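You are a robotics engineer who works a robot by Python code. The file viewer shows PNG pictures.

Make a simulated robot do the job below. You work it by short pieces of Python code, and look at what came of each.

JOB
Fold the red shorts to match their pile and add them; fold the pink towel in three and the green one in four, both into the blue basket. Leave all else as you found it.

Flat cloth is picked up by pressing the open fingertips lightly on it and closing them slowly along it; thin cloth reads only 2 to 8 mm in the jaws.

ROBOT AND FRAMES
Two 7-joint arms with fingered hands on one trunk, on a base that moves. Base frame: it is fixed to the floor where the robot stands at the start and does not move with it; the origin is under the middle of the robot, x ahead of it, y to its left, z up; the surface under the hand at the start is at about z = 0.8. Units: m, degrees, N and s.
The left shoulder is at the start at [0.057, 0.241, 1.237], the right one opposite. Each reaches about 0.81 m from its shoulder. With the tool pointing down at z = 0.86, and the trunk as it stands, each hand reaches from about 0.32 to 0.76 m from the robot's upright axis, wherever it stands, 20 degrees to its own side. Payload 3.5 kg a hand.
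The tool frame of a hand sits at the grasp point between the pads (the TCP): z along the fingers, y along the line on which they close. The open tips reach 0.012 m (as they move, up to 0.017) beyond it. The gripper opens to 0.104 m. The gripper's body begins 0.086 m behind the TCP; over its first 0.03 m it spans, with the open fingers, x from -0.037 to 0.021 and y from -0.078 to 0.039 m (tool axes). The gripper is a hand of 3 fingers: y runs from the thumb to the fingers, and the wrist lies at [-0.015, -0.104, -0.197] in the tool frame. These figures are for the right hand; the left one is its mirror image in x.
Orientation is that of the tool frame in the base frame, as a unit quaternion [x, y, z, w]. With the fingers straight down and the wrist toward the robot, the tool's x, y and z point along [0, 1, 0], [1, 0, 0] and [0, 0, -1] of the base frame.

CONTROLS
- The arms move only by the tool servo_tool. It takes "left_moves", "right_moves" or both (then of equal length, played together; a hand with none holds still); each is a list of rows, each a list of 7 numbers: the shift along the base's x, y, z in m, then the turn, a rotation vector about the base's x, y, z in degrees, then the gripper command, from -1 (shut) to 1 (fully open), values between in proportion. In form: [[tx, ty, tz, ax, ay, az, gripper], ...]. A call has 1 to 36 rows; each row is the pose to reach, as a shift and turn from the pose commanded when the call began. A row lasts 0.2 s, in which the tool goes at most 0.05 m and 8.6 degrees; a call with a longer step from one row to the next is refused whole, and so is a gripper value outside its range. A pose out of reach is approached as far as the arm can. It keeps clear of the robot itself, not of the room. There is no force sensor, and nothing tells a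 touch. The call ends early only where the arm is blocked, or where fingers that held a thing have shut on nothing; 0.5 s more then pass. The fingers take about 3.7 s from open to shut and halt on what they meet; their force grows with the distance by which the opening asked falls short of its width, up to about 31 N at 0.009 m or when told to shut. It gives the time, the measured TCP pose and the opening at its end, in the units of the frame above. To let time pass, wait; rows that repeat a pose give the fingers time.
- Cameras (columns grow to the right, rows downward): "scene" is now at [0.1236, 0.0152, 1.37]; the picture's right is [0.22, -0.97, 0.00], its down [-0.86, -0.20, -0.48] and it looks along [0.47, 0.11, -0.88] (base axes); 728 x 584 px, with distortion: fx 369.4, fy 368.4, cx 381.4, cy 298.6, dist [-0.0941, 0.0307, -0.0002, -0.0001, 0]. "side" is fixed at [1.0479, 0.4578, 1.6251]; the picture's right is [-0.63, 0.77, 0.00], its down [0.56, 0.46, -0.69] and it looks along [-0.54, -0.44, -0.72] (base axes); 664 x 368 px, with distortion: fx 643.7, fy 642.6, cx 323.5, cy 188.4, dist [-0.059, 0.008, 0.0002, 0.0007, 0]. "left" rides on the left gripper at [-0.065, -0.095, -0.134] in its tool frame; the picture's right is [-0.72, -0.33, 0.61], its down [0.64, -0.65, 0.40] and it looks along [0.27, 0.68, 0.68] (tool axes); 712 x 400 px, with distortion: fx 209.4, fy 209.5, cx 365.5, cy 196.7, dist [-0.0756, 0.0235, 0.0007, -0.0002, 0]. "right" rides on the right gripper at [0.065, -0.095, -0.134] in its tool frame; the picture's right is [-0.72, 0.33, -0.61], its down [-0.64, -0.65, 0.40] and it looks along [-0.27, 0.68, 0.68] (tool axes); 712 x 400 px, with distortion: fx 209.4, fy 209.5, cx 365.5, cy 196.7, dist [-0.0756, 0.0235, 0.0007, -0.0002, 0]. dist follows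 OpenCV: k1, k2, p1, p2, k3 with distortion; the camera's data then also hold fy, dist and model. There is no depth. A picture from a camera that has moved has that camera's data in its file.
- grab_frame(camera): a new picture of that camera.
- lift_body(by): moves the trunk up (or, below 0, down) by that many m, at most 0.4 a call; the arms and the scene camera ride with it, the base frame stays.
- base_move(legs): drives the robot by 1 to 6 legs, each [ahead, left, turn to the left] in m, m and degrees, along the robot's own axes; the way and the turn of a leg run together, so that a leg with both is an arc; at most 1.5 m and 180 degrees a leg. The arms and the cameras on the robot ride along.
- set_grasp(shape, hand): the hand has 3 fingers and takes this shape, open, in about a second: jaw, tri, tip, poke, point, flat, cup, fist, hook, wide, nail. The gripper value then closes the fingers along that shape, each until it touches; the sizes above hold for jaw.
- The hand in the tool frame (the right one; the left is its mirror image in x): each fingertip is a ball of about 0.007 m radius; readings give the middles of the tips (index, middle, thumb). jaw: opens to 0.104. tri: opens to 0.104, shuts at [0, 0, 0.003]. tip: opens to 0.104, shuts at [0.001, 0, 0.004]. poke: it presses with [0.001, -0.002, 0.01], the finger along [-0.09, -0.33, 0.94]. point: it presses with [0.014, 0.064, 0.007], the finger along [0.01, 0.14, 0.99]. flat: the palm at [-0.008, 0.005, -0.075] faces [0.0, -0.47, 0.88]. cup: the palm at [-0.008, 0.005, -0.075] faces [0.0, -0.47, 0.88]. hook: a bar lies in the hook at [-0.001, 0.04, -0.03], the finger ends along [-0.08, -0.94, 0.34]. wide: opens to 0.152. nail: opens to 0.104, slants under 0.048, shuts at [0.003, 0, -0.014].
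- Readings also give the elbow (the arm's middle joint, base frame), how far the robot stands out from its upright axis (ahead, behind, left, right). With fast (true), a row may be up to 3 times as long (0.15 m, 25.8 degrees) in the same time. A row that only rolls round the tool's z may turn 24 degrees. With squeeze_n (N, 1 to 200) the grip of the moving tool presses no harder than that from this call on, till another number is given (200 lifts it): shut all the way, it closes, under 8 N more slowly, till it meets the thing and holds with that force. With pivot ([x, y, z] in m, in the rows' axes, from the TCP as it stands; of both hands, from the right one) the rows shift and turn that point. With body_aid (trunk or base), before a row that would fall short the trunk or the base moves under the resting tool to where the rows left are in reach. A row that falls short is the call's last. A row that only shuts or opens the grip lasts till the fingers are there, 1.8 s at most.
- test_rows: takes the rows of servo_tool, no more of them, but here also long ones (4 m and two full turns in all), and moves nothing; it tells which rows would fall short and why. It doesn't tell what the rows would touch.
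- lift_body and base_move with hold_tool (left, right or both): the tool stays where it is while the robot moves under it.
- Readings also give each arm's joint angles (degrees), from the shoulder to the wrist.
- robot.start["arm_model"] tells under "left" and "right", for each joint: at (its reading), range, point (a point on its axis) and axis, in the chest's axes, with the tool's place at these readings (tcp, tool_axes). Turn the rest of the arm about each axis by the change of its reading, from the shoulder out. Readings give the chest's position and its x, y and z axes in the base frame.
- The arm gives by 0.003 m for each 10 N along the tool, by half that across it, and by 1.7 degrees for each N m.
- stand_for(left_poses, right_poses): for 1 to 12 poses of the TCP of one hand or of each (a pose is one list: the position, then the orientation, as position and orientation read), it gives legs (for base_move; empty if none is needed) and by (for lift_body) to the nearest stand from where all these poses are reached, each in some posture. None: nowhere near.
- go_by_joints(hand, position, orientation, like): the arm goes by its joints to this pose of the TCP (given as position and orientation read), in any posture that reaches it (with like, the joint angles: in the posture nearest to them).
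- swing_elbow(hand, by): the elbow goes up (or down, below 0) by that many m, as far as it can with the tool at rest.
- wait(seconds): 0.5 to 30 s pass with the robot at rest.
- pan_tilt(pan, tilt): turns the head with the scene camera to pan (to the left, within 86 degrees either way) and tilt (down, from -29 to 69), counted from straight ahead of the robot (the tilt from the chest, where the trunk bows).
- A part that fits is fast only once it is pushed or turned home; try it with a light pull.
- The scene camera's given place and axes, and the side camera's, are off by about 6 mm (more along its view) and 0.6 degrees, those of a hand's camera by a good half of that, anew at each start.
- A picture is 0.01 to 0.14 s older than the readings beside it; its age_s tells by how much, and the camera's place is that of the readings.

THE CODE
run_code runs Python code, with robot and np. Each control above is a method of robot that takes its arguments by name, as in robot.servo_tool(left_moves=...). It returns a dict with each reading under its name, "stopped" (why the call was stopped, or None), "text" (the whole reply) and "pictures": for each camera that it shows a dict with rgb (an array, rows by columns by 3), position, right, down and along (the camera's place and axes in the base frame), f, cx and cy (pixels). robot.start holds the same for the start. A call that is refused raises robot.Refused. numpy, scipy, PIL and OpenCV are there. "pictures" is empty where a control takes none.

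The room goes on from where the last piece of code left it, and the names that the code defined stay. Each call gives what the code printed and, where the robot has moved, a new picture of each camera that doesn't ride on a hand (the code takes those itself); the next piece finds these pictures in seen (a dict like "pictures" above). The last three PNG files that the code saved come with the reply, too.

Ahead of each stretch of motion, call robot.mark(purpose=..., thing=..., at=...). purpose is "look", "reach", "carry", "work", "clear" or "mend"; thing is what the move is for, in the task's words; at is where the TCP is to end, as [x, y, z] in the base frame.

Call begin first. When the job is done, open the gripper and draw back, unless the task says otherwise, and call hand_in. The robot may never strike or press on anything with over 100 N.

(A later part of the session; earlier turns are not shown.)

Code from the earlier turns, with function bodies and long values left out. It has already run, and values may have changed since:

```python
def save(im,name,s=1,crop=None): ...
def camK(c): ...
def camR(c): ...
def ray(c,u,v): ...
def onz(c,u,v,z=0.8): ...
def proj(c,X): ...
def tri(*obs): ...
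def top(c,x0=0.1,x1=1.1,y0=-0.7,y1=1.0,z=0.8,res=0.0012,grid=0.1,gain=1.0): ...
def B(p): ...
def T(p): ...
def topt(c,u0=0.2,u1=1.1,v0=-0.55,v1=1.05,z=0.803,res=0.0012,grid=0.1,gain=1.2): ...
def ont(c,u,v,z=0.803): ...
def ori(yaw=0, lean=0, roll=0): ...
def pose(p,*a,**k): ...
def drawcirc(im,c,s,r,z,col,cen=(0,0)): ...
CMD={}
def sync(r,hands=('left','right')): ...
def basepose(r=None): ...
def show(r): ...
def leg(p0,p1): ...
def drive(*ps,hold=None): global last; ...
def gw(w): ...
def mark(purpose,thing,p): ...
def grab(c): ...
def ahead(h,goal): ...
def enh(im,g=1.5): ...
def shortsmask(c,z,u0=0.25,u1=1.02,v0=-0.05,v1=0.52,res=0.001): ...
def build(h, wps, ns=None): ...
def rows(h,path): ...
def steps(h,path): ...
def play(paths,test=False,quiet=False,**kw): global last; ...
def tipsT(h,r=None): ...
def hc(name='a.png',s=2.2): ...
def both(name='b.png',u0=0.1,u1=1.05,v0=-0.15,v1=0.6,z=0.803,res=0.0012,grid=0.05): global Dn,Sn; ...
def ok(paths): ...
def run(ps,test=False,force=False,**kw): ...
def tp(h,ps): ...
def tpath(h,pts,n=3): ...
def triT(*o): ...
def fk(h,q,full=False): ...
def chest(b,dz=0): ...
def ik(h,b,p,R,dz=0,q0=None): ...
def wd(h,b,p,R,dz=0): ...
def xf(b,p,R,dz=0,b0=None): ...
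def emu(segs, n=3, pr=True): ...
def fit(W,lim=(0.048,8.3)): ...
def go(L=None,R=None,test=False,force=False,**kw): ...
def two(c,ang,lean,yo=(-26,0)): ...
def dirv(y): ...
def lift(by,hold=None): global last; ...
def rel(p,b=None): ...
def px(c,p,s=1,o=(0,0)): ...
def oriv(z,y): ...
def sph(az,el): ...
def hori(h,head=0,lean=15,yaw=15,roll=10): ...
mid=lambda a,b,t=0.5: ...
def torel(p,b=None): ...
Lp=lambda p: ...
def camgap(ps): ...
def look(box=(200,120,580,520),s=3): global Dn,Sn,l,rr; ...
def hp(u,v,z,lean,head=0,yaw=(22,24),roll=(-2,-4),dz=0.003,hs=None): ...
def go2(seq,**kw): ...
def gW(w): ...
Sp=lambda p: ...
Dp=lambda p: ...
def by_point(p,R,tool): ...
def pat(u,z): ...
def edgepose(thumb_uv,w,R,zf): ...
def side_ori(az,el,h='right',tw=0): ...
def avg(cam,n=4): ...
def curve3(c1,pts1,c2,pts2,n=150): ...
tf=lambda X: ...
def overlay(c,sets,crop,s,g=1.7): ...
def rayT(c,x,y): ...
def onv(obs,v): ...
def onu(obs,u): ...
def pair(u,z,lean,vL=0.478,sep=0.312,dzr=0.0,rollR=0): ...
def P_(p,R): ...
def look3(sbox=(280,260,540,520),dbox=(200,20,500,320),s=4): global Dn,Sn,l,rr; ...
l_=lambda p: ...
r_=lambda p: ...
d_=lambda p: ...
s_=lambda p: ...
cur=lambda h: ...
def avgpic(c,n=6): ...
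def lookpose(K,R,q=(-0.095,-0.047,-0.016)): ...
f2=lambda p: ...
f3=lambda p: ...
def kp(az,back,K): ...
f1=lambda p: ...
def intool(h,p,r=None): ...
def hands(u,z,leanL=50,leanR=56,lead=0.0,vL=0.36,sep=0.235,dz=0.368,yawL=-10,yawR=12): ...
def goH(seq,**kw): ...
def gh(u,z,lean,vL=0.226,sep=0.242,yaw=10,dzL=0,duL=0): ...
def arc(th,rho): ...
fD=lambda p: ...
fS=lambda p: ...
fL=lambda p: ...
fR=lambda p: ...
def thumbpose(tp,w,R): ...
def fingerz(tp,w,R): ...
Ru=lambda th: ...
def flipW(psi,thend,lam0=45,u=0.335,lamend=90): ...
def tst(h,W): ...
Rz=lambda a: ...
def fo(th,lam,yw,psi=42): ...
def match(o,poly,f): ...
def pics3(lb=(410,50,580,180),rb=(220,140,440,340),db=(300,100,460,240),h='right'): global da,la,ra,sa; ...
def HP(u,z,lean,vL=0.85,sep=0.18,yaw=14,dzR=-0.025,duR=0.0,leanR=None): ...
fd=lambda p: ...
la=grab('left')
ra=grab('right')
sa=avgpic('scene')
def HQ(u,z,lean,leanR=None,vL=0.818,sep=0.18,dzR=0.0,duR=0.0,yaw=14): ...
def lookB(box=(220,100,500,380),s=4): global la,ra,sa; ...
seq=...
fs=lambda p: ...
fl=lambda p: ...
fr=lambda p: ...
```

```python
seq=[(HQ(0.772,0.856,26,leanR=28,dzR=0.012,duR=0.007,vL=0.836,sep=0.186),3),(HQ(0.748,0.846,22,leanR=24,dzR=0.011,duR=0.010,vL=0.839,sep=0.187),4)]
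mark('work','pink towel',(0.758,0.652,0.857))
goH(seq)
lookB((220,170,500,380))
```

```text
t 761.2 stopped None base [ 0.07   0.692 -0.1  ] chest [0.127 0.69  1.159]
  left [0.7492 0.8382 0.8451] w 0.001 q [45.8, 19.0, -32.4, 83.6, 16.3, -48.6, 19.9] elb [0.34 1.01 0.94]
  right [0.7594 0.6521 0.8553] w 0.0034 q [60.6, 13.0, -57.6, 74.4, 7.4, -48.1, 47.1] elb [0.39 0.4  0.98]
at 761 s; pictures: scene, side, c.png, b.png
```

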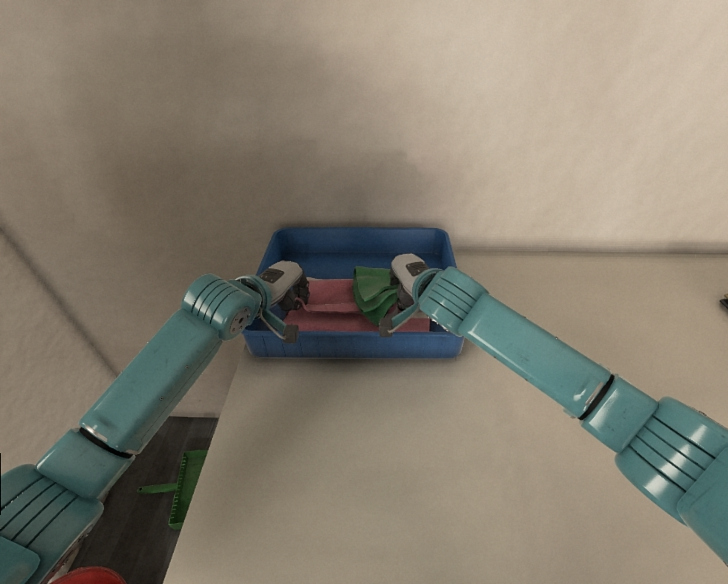

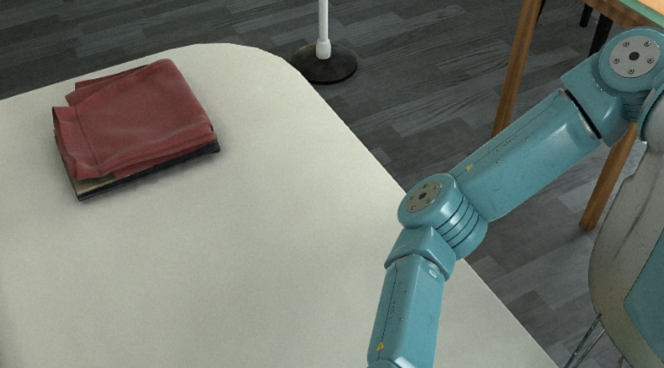

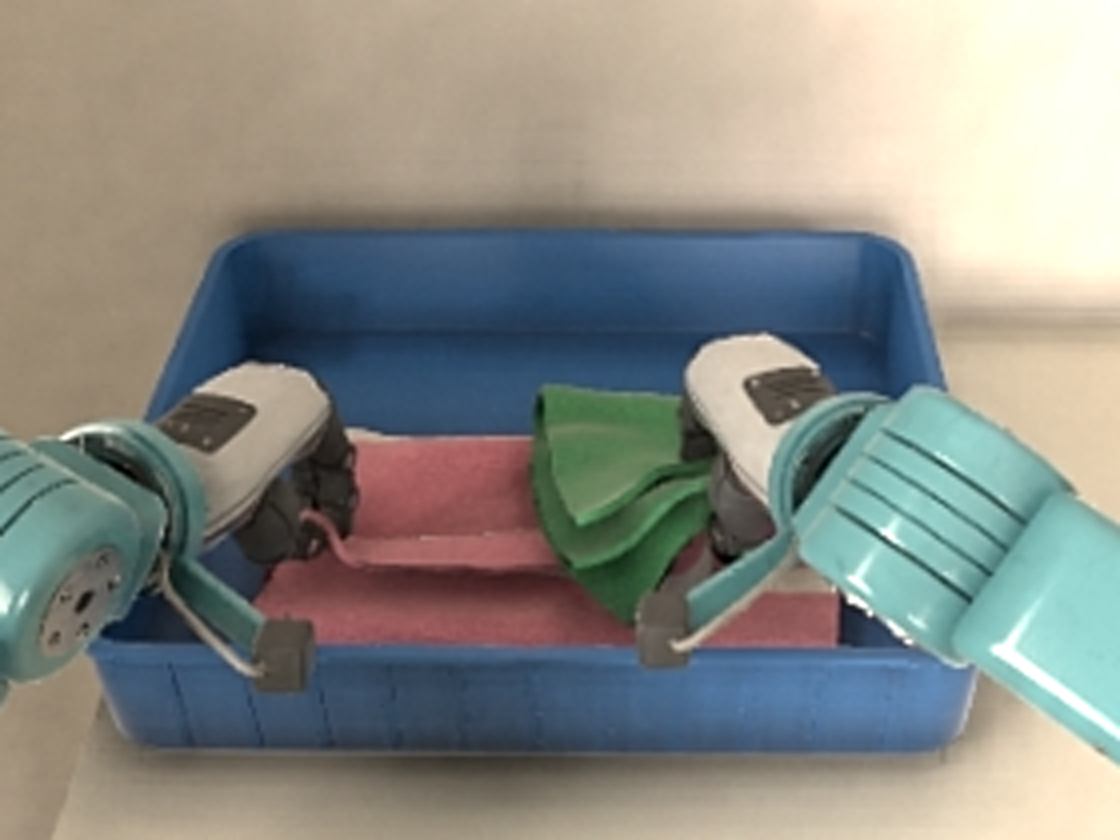

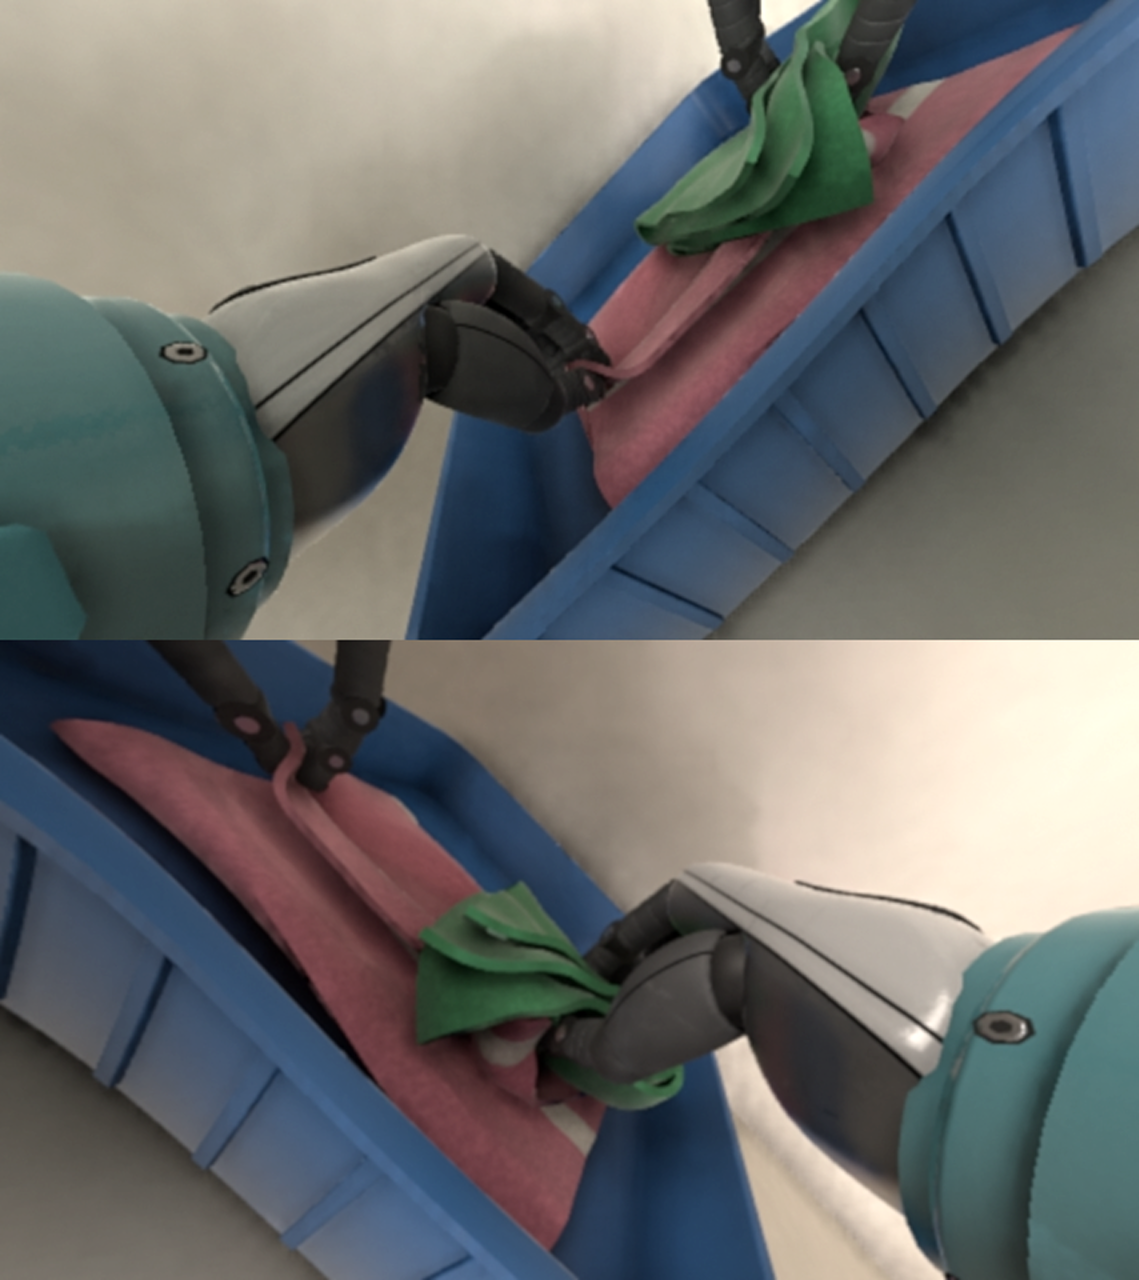

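```python
fs=lambda p:px(sa,p,4,(220,170)); fl=lambda p:px(la,p,1.6); fr=lambda p:px(ra,(p[0],p[1]-640),1.6)
for z in (0.82,0.83): print(z,'far',ont(*fs((365,432)),z).round(3),ont(*fs((520,437)),z).round(3),'top edge',ont(*fs((365,567)),z+0.012).round(3),ont(*fs((540,572)),z+0.012).round(3))
print('fold1 L',triT(fl((612,503)),fr((52,724))), ont(*fr((52,724)),0.818))
print('fold1 mid',ont(*fr((200,880)),0.815),ont(*fr((340,1035)),0.815))
print('s3R',triT(fl((925,85)),fr((592,1140))), ont(*fs((825,577)),0.815))
print('green farL',triT(fs((543,387)),fl((640,225)),fr((520,885))))
print('G2',triT(fs((630,620)),fl((873,200)),fr((420,1042))))
print('G4',triT(fs((578,523)),fl((755,165)),fr((465,915))))
print('right edge',ont(*fs((837,640)),0.818),ont(*fs((837,595)),0.815))
save(enh(sa['rgb'],1.9),'c.png',7,(270,245,440,345))
```

```text
0.82 far [0.859 0.839 0.82 ] [0.854 0.755 0.82 ] top edge [0.742 0.821 0.832] [0.739 0.738 0.832]
0.83 far [0.846 0.836 0.83 ] [0.842 0.754 0.83 ] top edge [0.732 0.818 0.842] [0.728 0.737 0.842]
fold1 L (array([0.6979, 0.8633, 0.8243]), array([0.0036, 0.0036])) [0.69819866 0.8685174  0.818     ]
fold1 mid [0.69381725 0.79714684 0.815     ] [0.69158406 0.71743402 0.815     ]
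s3R (array([0.745 , 0.6009, 0.8217]), array([0.0018, 0.0018])) [0.75203023 0.60183051 0.815     ]
green farL (array([0.8491, 0.7413, 0.8533]), array([0.0029, 0.0019, 0.0029]))
G2 (array([0.7061, 0.6957, 0.8305]), array([0.0018, 0.0013, 0.0031]))
G4 (array([0.7256, 0.7192, 0.8727]), array([0.0018, 0.001 , 0.0027]))
right edge [0.70748853 0.60060519 0.818     ] [0.73971211 0.59721136 0.815     ]
at 761 s; pictures: c.png
```

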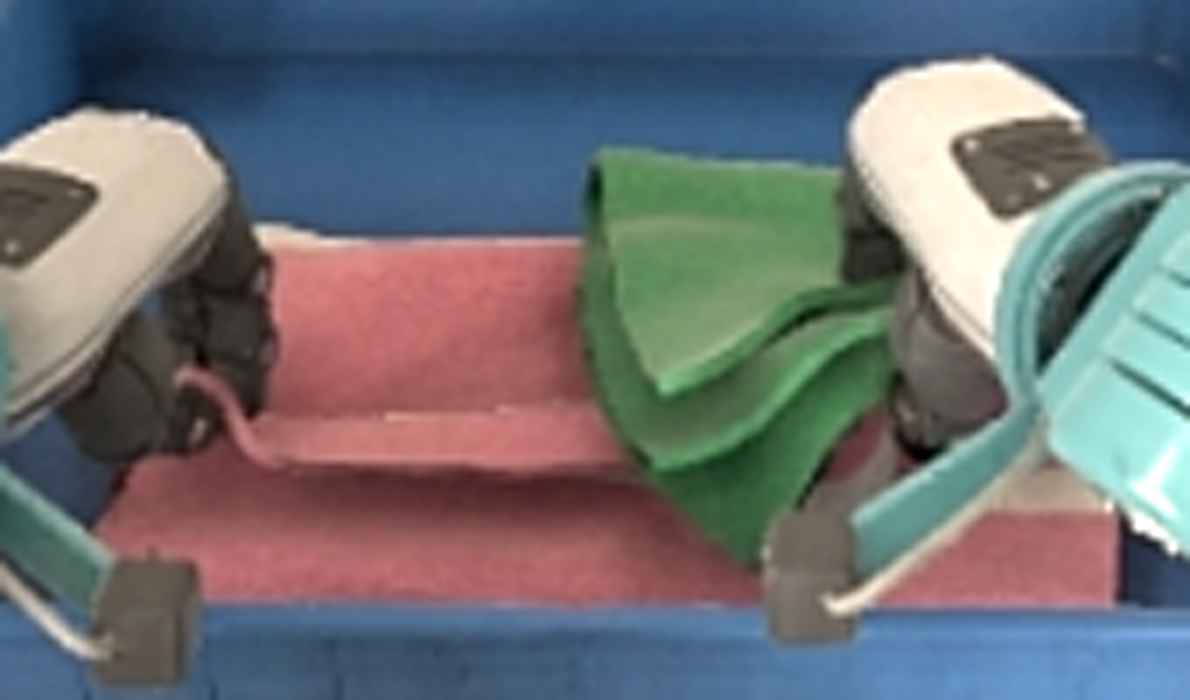

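```python
pL,RLc,_=CMD['left']; pR,RRc,_=CMD['right']
def rel_(p,du,dv,dz): return p+np.array([du,dv,dz])
WL=[(rel_(pL,0,0,0.003),None,gw(0.032),6),(rel_(pL,-0.017,0.003,0.022),None,None,3),(rel_(pL,-0.04,0.008,0.06),None,gw(0.04),3),(rel_(pL,-0.075,0.025,0.15),ori(-14,18),gw(0.06),4)]
WR=[(rel_(pR,-0.003,0,0.003),None,gw(0.038),6),(rel_(pR,-0.022,-0.003,0.019),None,None,3),(rel_(pR,-0.05,-0.008,0.052),None,gw(0.045),3),(rel_(pR,-0.085,-0.035,0.14),ori(14,18),gw(0.06),4)]
mark('clear','pink towel and green towel',WR[-1][0])
go(L=WL,R=WR)
lookB((220,190,500,380))
```

```text
t 766.3 stopped None base [ 0.07   0.692 -0.1  ] chest [0.127 0.69  1.159]
  left [0.6742 0.8636 0.9945] w 0.0587 q [53.2, 27.9, -26.6, 111.5, 28.7, -82.3, 23.8] elb [0.35 1.06 0.98]
  right [0.6738 0.6169 0.9953] w 0.0587 q [68.7, 24.1, -51.7, 106.8, 25.5, -81.2, 44.6] elb [0.4  0.35 1.02]
at 766 s; pictures: scene, side, c.png, b.png
```

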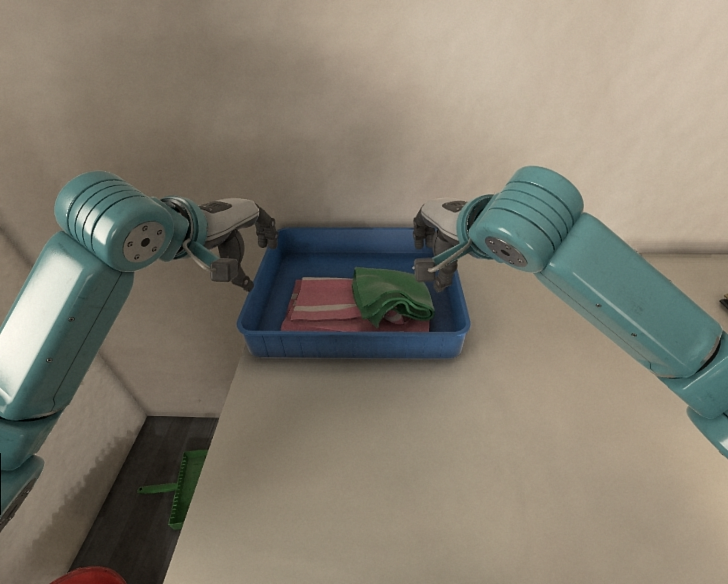

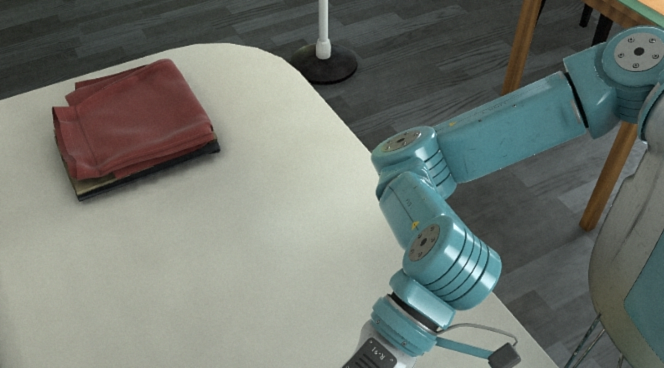

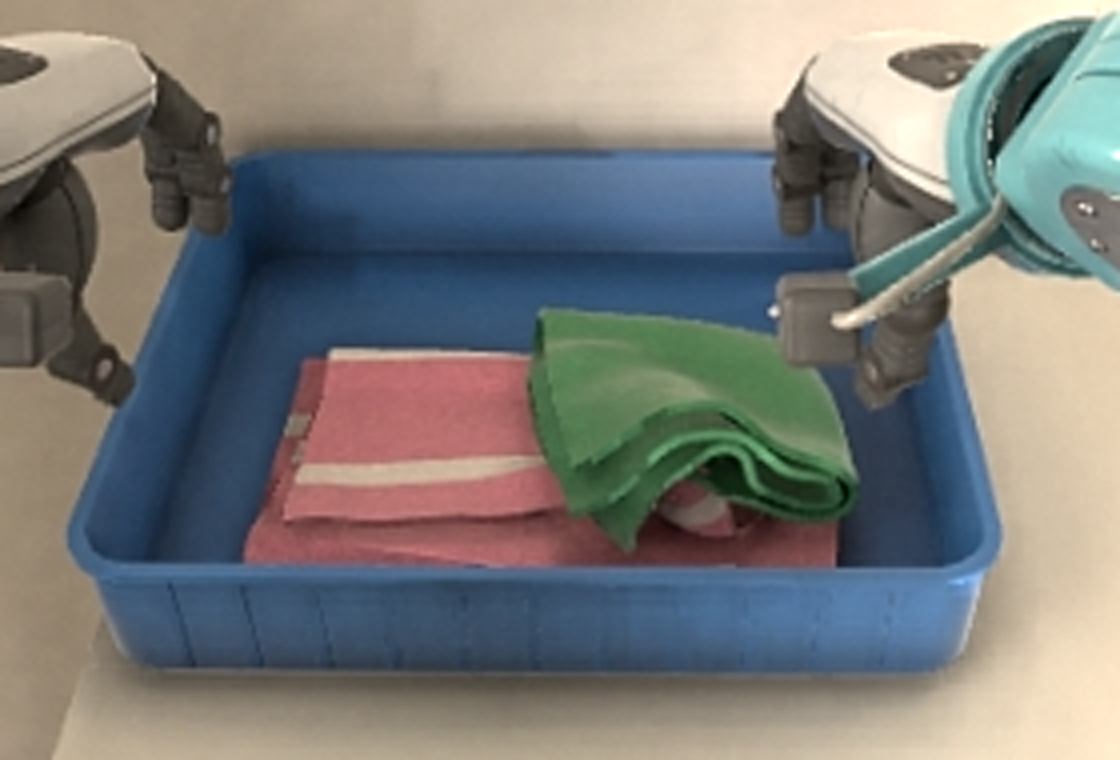

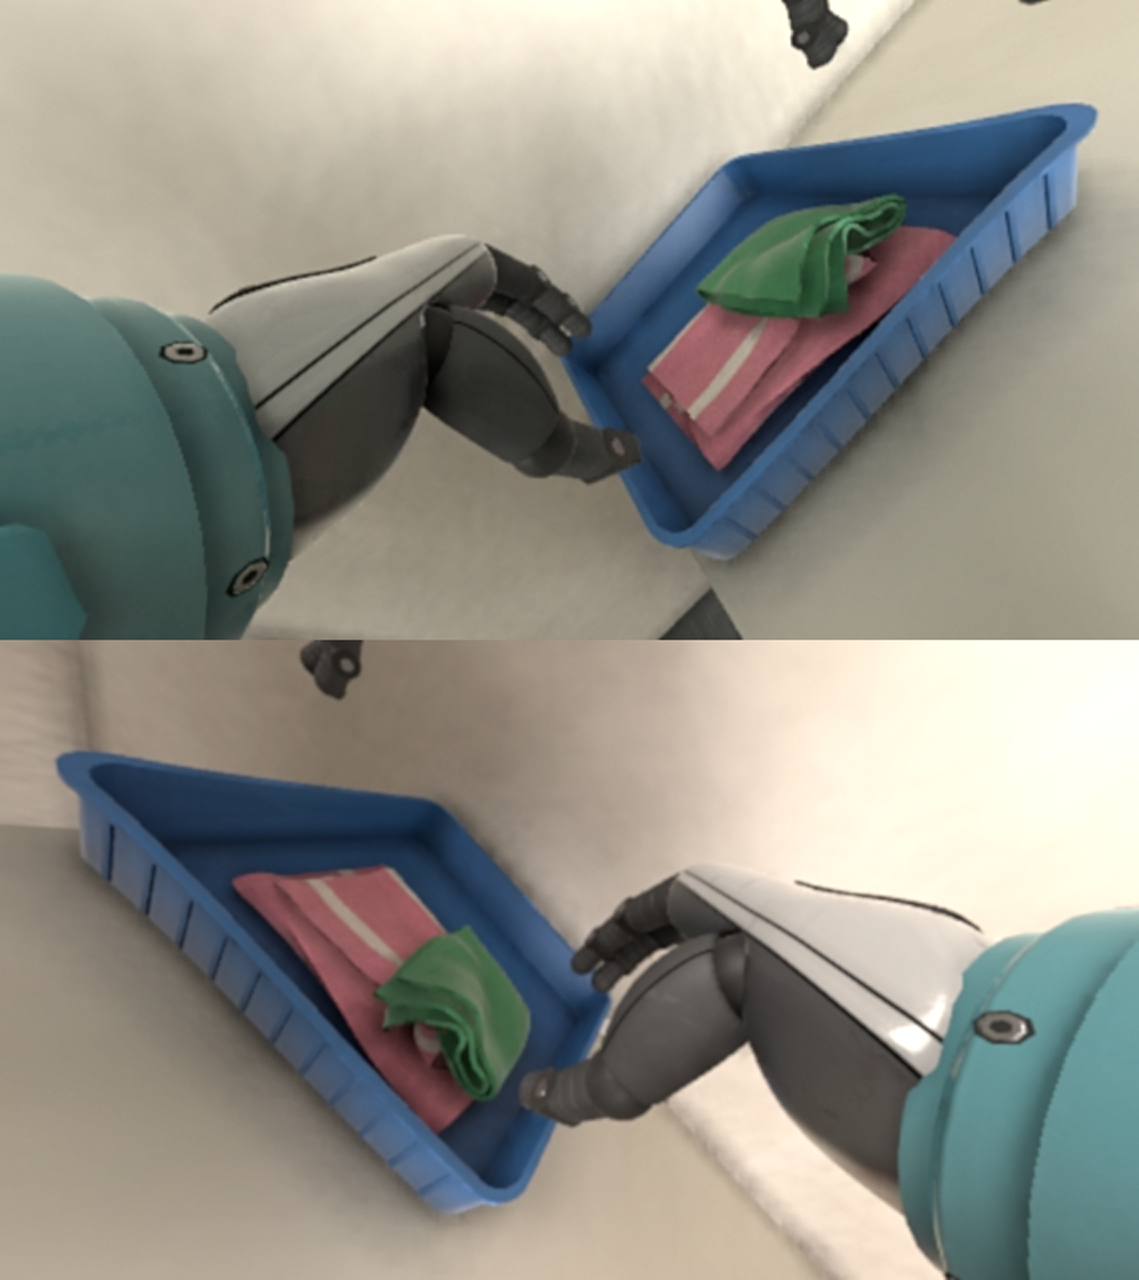

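```python
save(enh(la['rgb'],1.8),'a.png',6,(390,110,610,305))
save(enh(ra['rgb'],1.8),'b.png',6,(135,130,345,320))
save(enh(sa['rgb'],1.9),'c.png',7,(272,255,442,340))
```

```text
at 766 s; pictures: a.png, b.png, c.png
```

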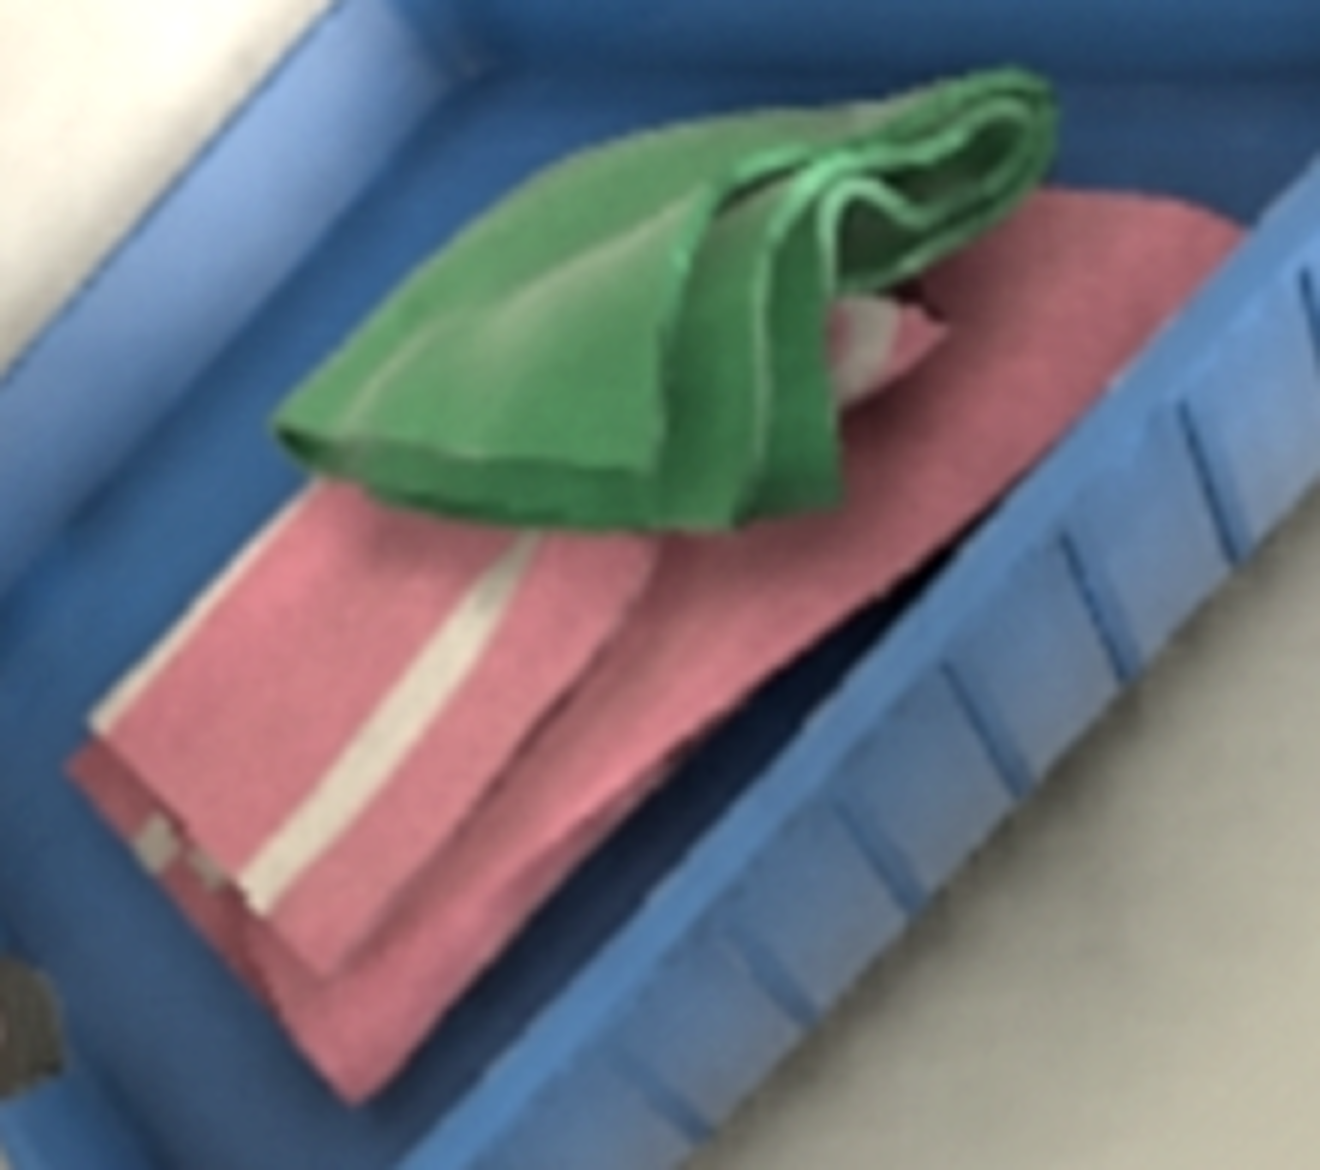

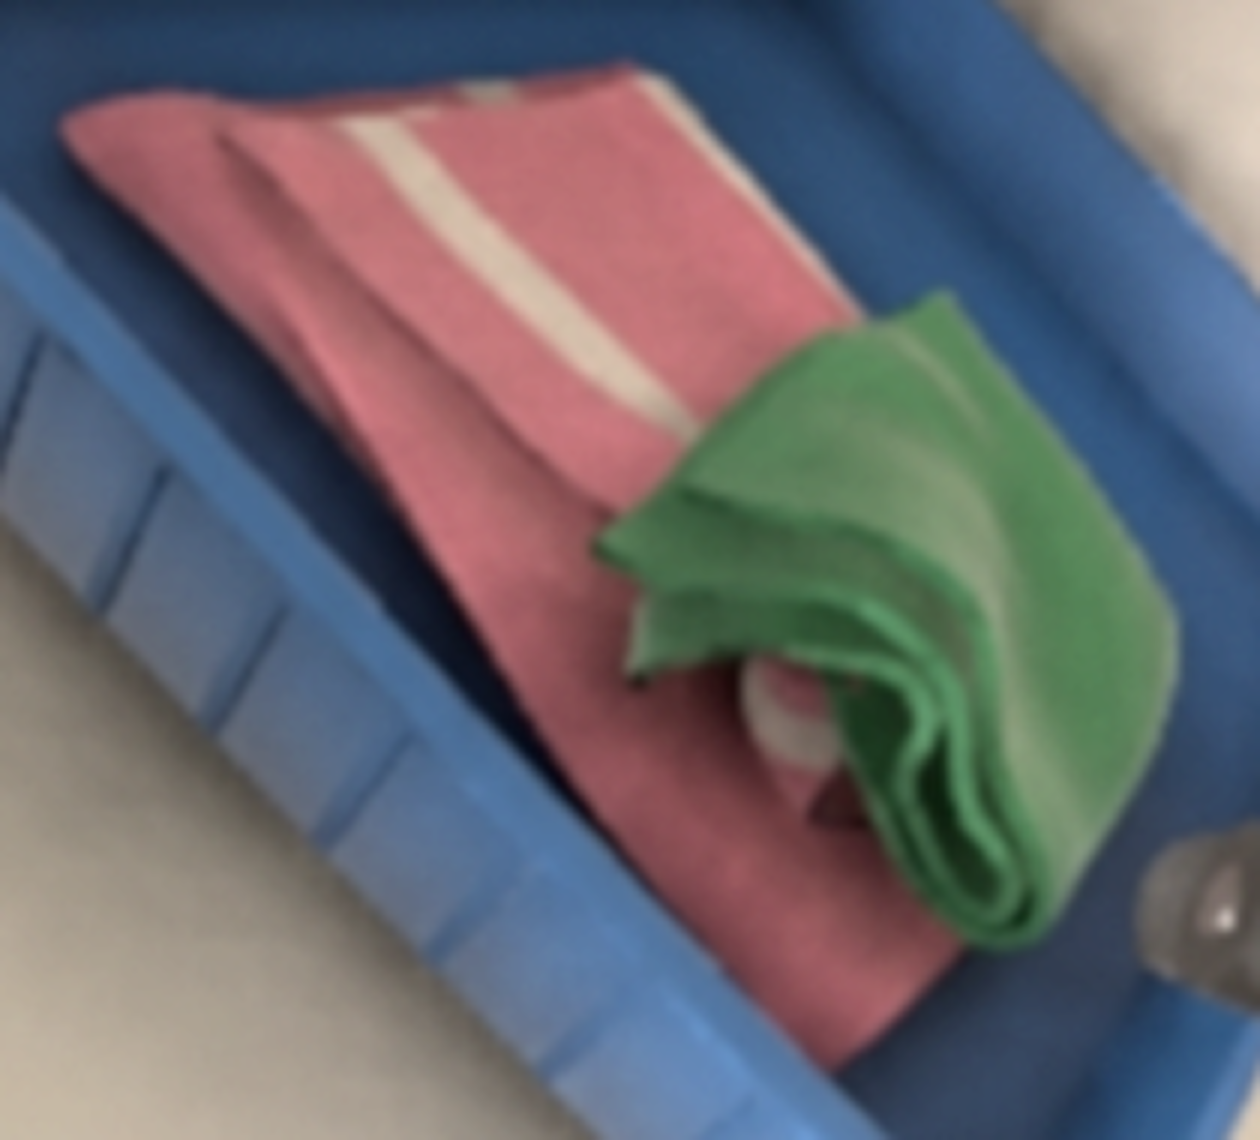

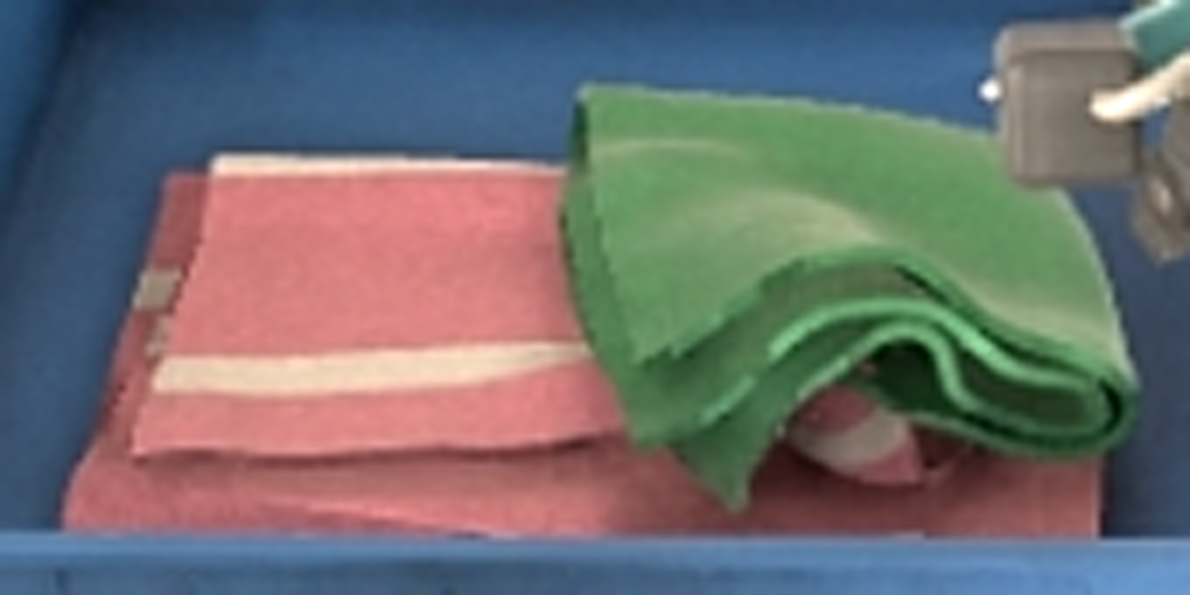

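```python
fl=lambda p:px(la,p,6,(390,110)); fr=lambda p:px(ra,p,6,(135,130)); fs=lambda p:px(sa,p,7,(272,255))
print('pink hemL',triT(fl((66,768)),fr((630,62)),fs((168,175))))
print('pink fold2L',triT(fl((90,718)),fr((662,76)),fs((213,157))))
print('pink A',triT(fl((325,978)),fr((218,130)),fs((133,457))))
print('pink fold1L',triT(fl((355,1103)),fr((62,130))))
print('pink fold1R',triT(fl((1248,230)),fr((835,1068))), ont(*fr((835,1068)),0.818))
print('pink fold1 mid',ont(*fr((400,510)),0.818),ont(*fl((760,690)),0.818))
print('pink top edge at green',triT(fl((655,545)),fr((615,510)),fs((622,430))))
print('green farL',triT(fl((275,425)),fr((940,292)),fs((585,88))))
print('green farR',triT(fr((1178,635)),fs((1065,190))))
print('green nearR',triT(fl((1050,100)),fr((1015,945)),fs((1138,400))))
print('G2',triT(fl((840,503)),fr((635,683)),fs((738,513))))
print('G3',triT(fl((738,528)),fr((597,545)),fs((635,445))))
print('G4',triT(fl((655,470)),fr((678,487)),fs((635,365))))
print('hump',triT(fl((790,150)),fr((960,590)),fs((860,252))))
print('pink knot tip',triT(fl((945,330)),fr((808,822)),fs((922,482))))
for n,p,z in [('rim nearL',(72,555),0.877),('rim nearR',(1000,555),0.877),('rim farR',(900,160),0.877)]: print(n,ont(*px(sa,p,4,(220,190)),z).round(3))
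```

```text
pink hemL (array([0.8419, 0.8662, 0.8283]), array([0.0021, 0.0022, 0.0014]))
pink fold2L (array([0.8329, 0.8488, 0.8421]), array([0.0022, 0.0026, 0.0018]))
pink A (array([0.7143, 0.8523, 0.8379]), array([0.003 , 0.0027, 0.0013]))
pink fold1L (array([0.6968, 0.8668, 0.825 ]), array([0.0028, 0.0028]))
pink fold1R (array([0.6811, 0.6089, 0.8276]), array([0.0031, 0.0031])) [0.68285027 0.60755736 0.818     ]
pink fold1 mid [0.69669897 0.76018949 0.818     ] [0.70140204 0.73891168 0.818     ]
pink top edge at green (array([0.7199, 0.7285, 0.8448]), array([0.0049, 0.0034, 0.0032]))
green farL (array([0.8446, 0.7427, 0.8571]), array([0.0015, 0.0028, 0.002 ]))
green farR (array([0.5017, 0.651 , 1.1091]), array([0.0054, 0.0054]))
green nearR (array([0.7182, 0.5963, 0.8504]), array([0.0033, 0.0063, 0.0043]))
G2 (array([0.7048, 0.6969, 0.8293]), array([0.0039, 0.0023, 0.0022]))
G3 (array([0.7029, 0.7219, 0.8542]), array([0.0026, 0.002 , 0.0007]))
G4 (array([0.718 , 0.7218, 0.8669]), array([0.0025, 0.0025, 0.0001]))
hump (array([0.7156, 0.6649, 0.9063]), array([0.0003, 0.0009, 0.0011]))
pink knot tip (array([0.712 , 0.6491, 0.8318]), array([0.004 , 0.0032, 0.0014]))
rim nearL [0.655 0.925 0.877]
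rim nearR [0.655 0.544 0.877]
rim farR [0.96  0.545 0.877]
at 766 s; pictures: none, as the robot has not moved
```

```python
Rp=ori(6,4); w=0.045
pp=np.array([0.767,0.668,0.859])
W=[(pp+[-0.012,-0.008,0.085],ori(8,8),gw(w),5),(pp+[0,0,0.045],Rp,None,3),(pp+[0,0.003,0.012],None,None,4),(pp+[0,0.008,0.0],None,None,4)]
if go(R=W,test=True):
    mark('work','green towel',pp)
    go(R=W)
    print(tipsT('right'))
    lookB((220,170,500,380))
```

```text
{'right': (np.float64(0.0274), np.float64(2.33))} every row is in reach
t 770.0 stopped None base [ 0.07   0.692 -0.1  ] chest [0.127 0.69  1.159]
  left [0.674  0.8633 0.9947] w 0.0588 q [53.2, 27.8, -26.6, 111.4, 28.7, -82.2, 23.7] elb [0.35 1.06 0.98]
  right [0.7678 0.6757 0.8579] w 0.0451 q [76.2, -1.6, -61.3, 47.0, 27.3, -60.6, 41.4] elb [0.43 0.48 1.05]
[[0.79688885 0.68519028 0.85584176]
 [0.79920929 0.66763746 0.85630424]
 [0.73679398 0.6709203  0.85313541]]
at 770 s; pictures: scene, side, c.png, b.png
```

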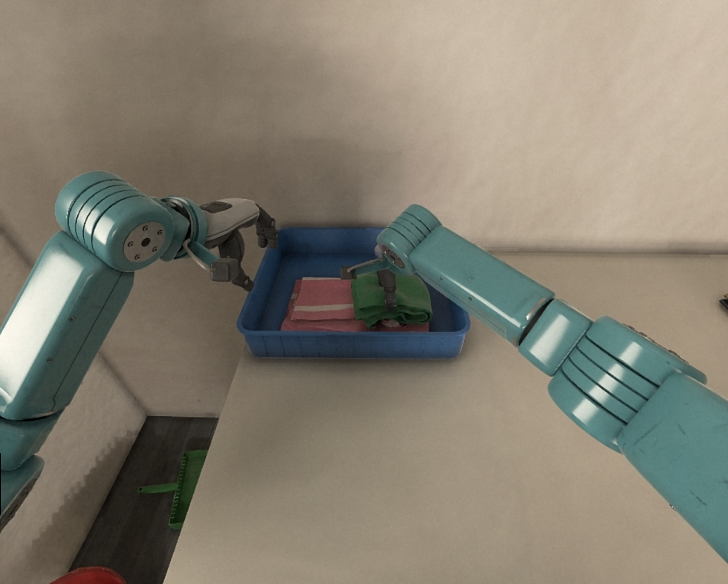

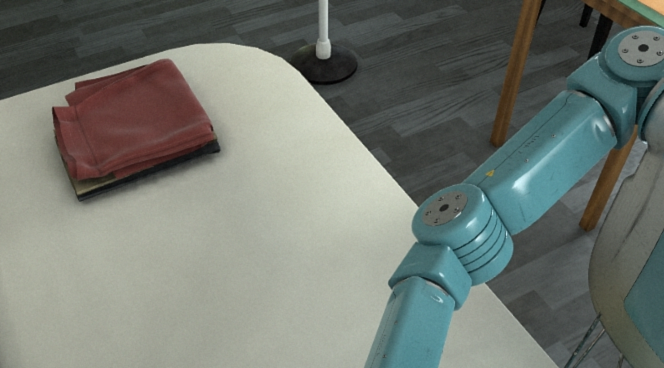

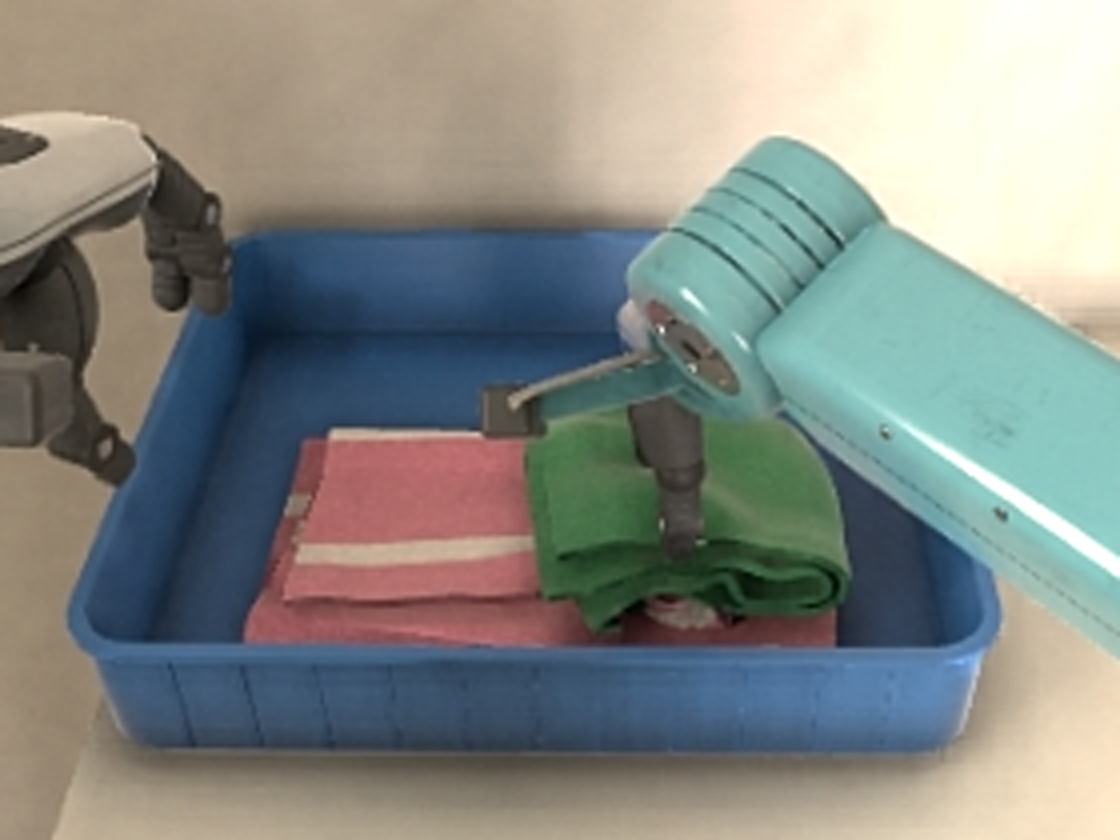

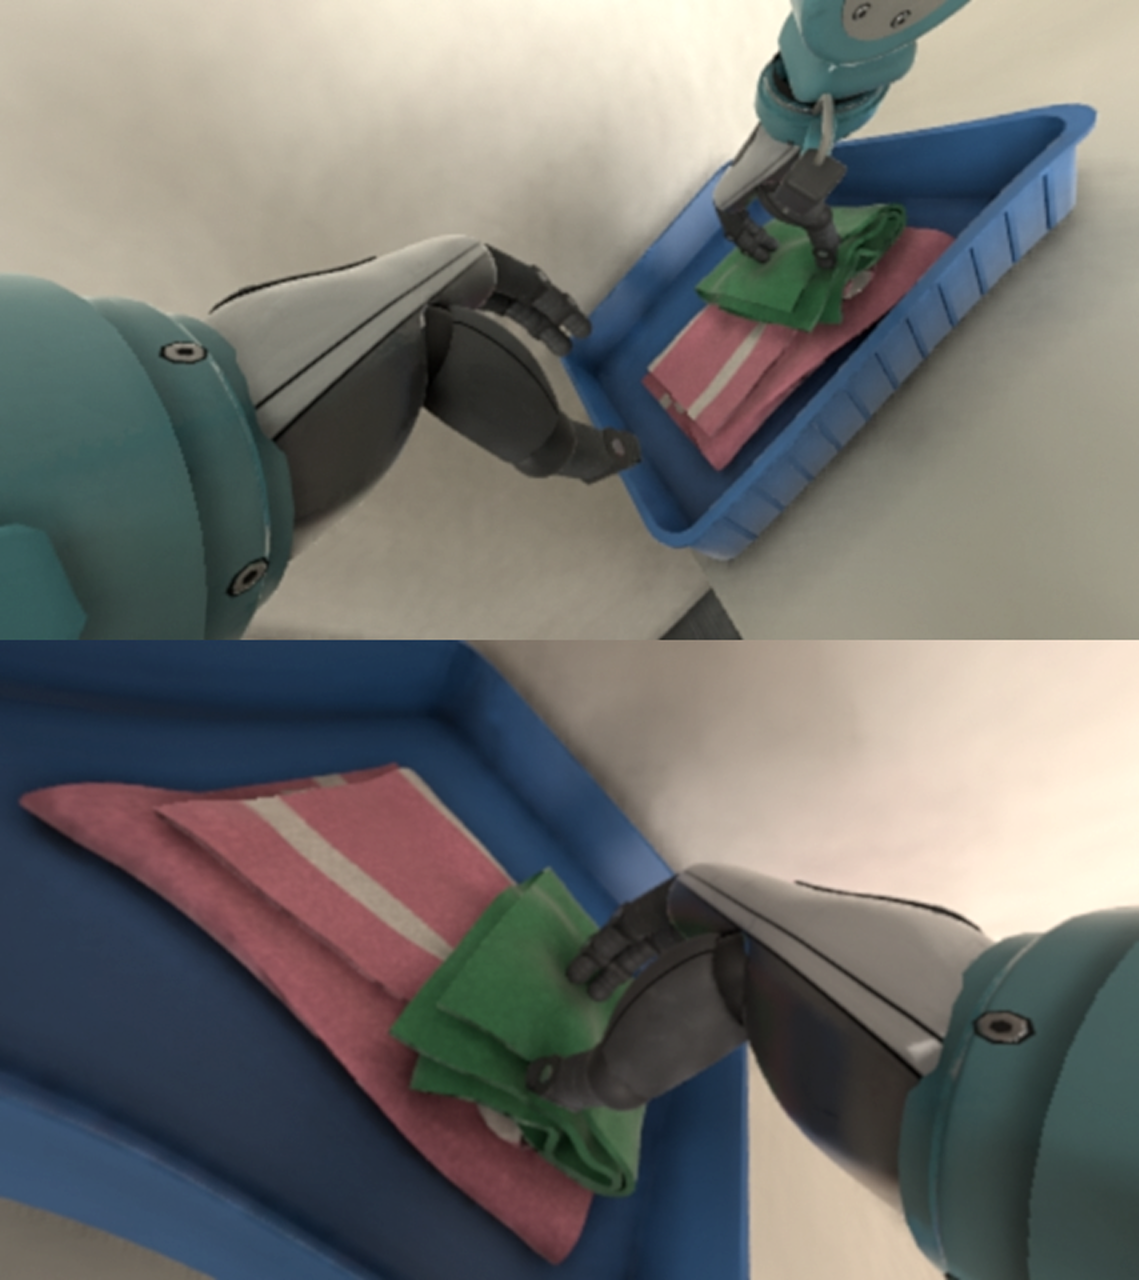

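```python
p=CMD['right'][0].copy()
go(R=[(p+[0,0.002,-0.008],None,None,3),(None,None,None,2)])
mark('clear','green towel',(0.70,0.63,0.99))
go(R=[(p+[0,0.002,0.02],None,None,4),(p+[-0.005,0,0.06],None,None,2),((0.70,0.63,0.99),ori(12,12),gw(0.06),4)])
lookB((220,190,500,380))
```

```text
t 771.4 stopped None base [ 0.07   0.692 -0.1  ] chest [0.127 0.689 1.159]
  left [0.6739 0.8632 0.9948] w 0.0588 q [53.2, 27.8, -26.6, 111.4, 28.7, -82.2, 23.7] elb [0.35 1.06 0.98]
  right [0.768  0.6779 0.8512] w 0.0448 q [77.3, -1.7, -65.4, 45.4, 30.0, -58.6, 43.1] elb [0.43 0.48 1.05]
t 774.2 stopped None base [ 0.07   0.692 -0.1  ] chest [0.127 0.689 1.16 ]
  left [0.6737 0.8637 0.995 ] w 0.0588 q [53.2, 27.9, -26.5, 111.5, 28.8, -82.3, 23.7] elb [0.35 1.06 0.98]
  right [0.7013 0.63   0.9884] w 0.0582 q [78.4, 20.8, -59.9, 93.4, 33.1, -78.9, 47.4] elb [0.42 0.36 1.06]
at 774 s; pictures: scene, side, c.png, b.png
```

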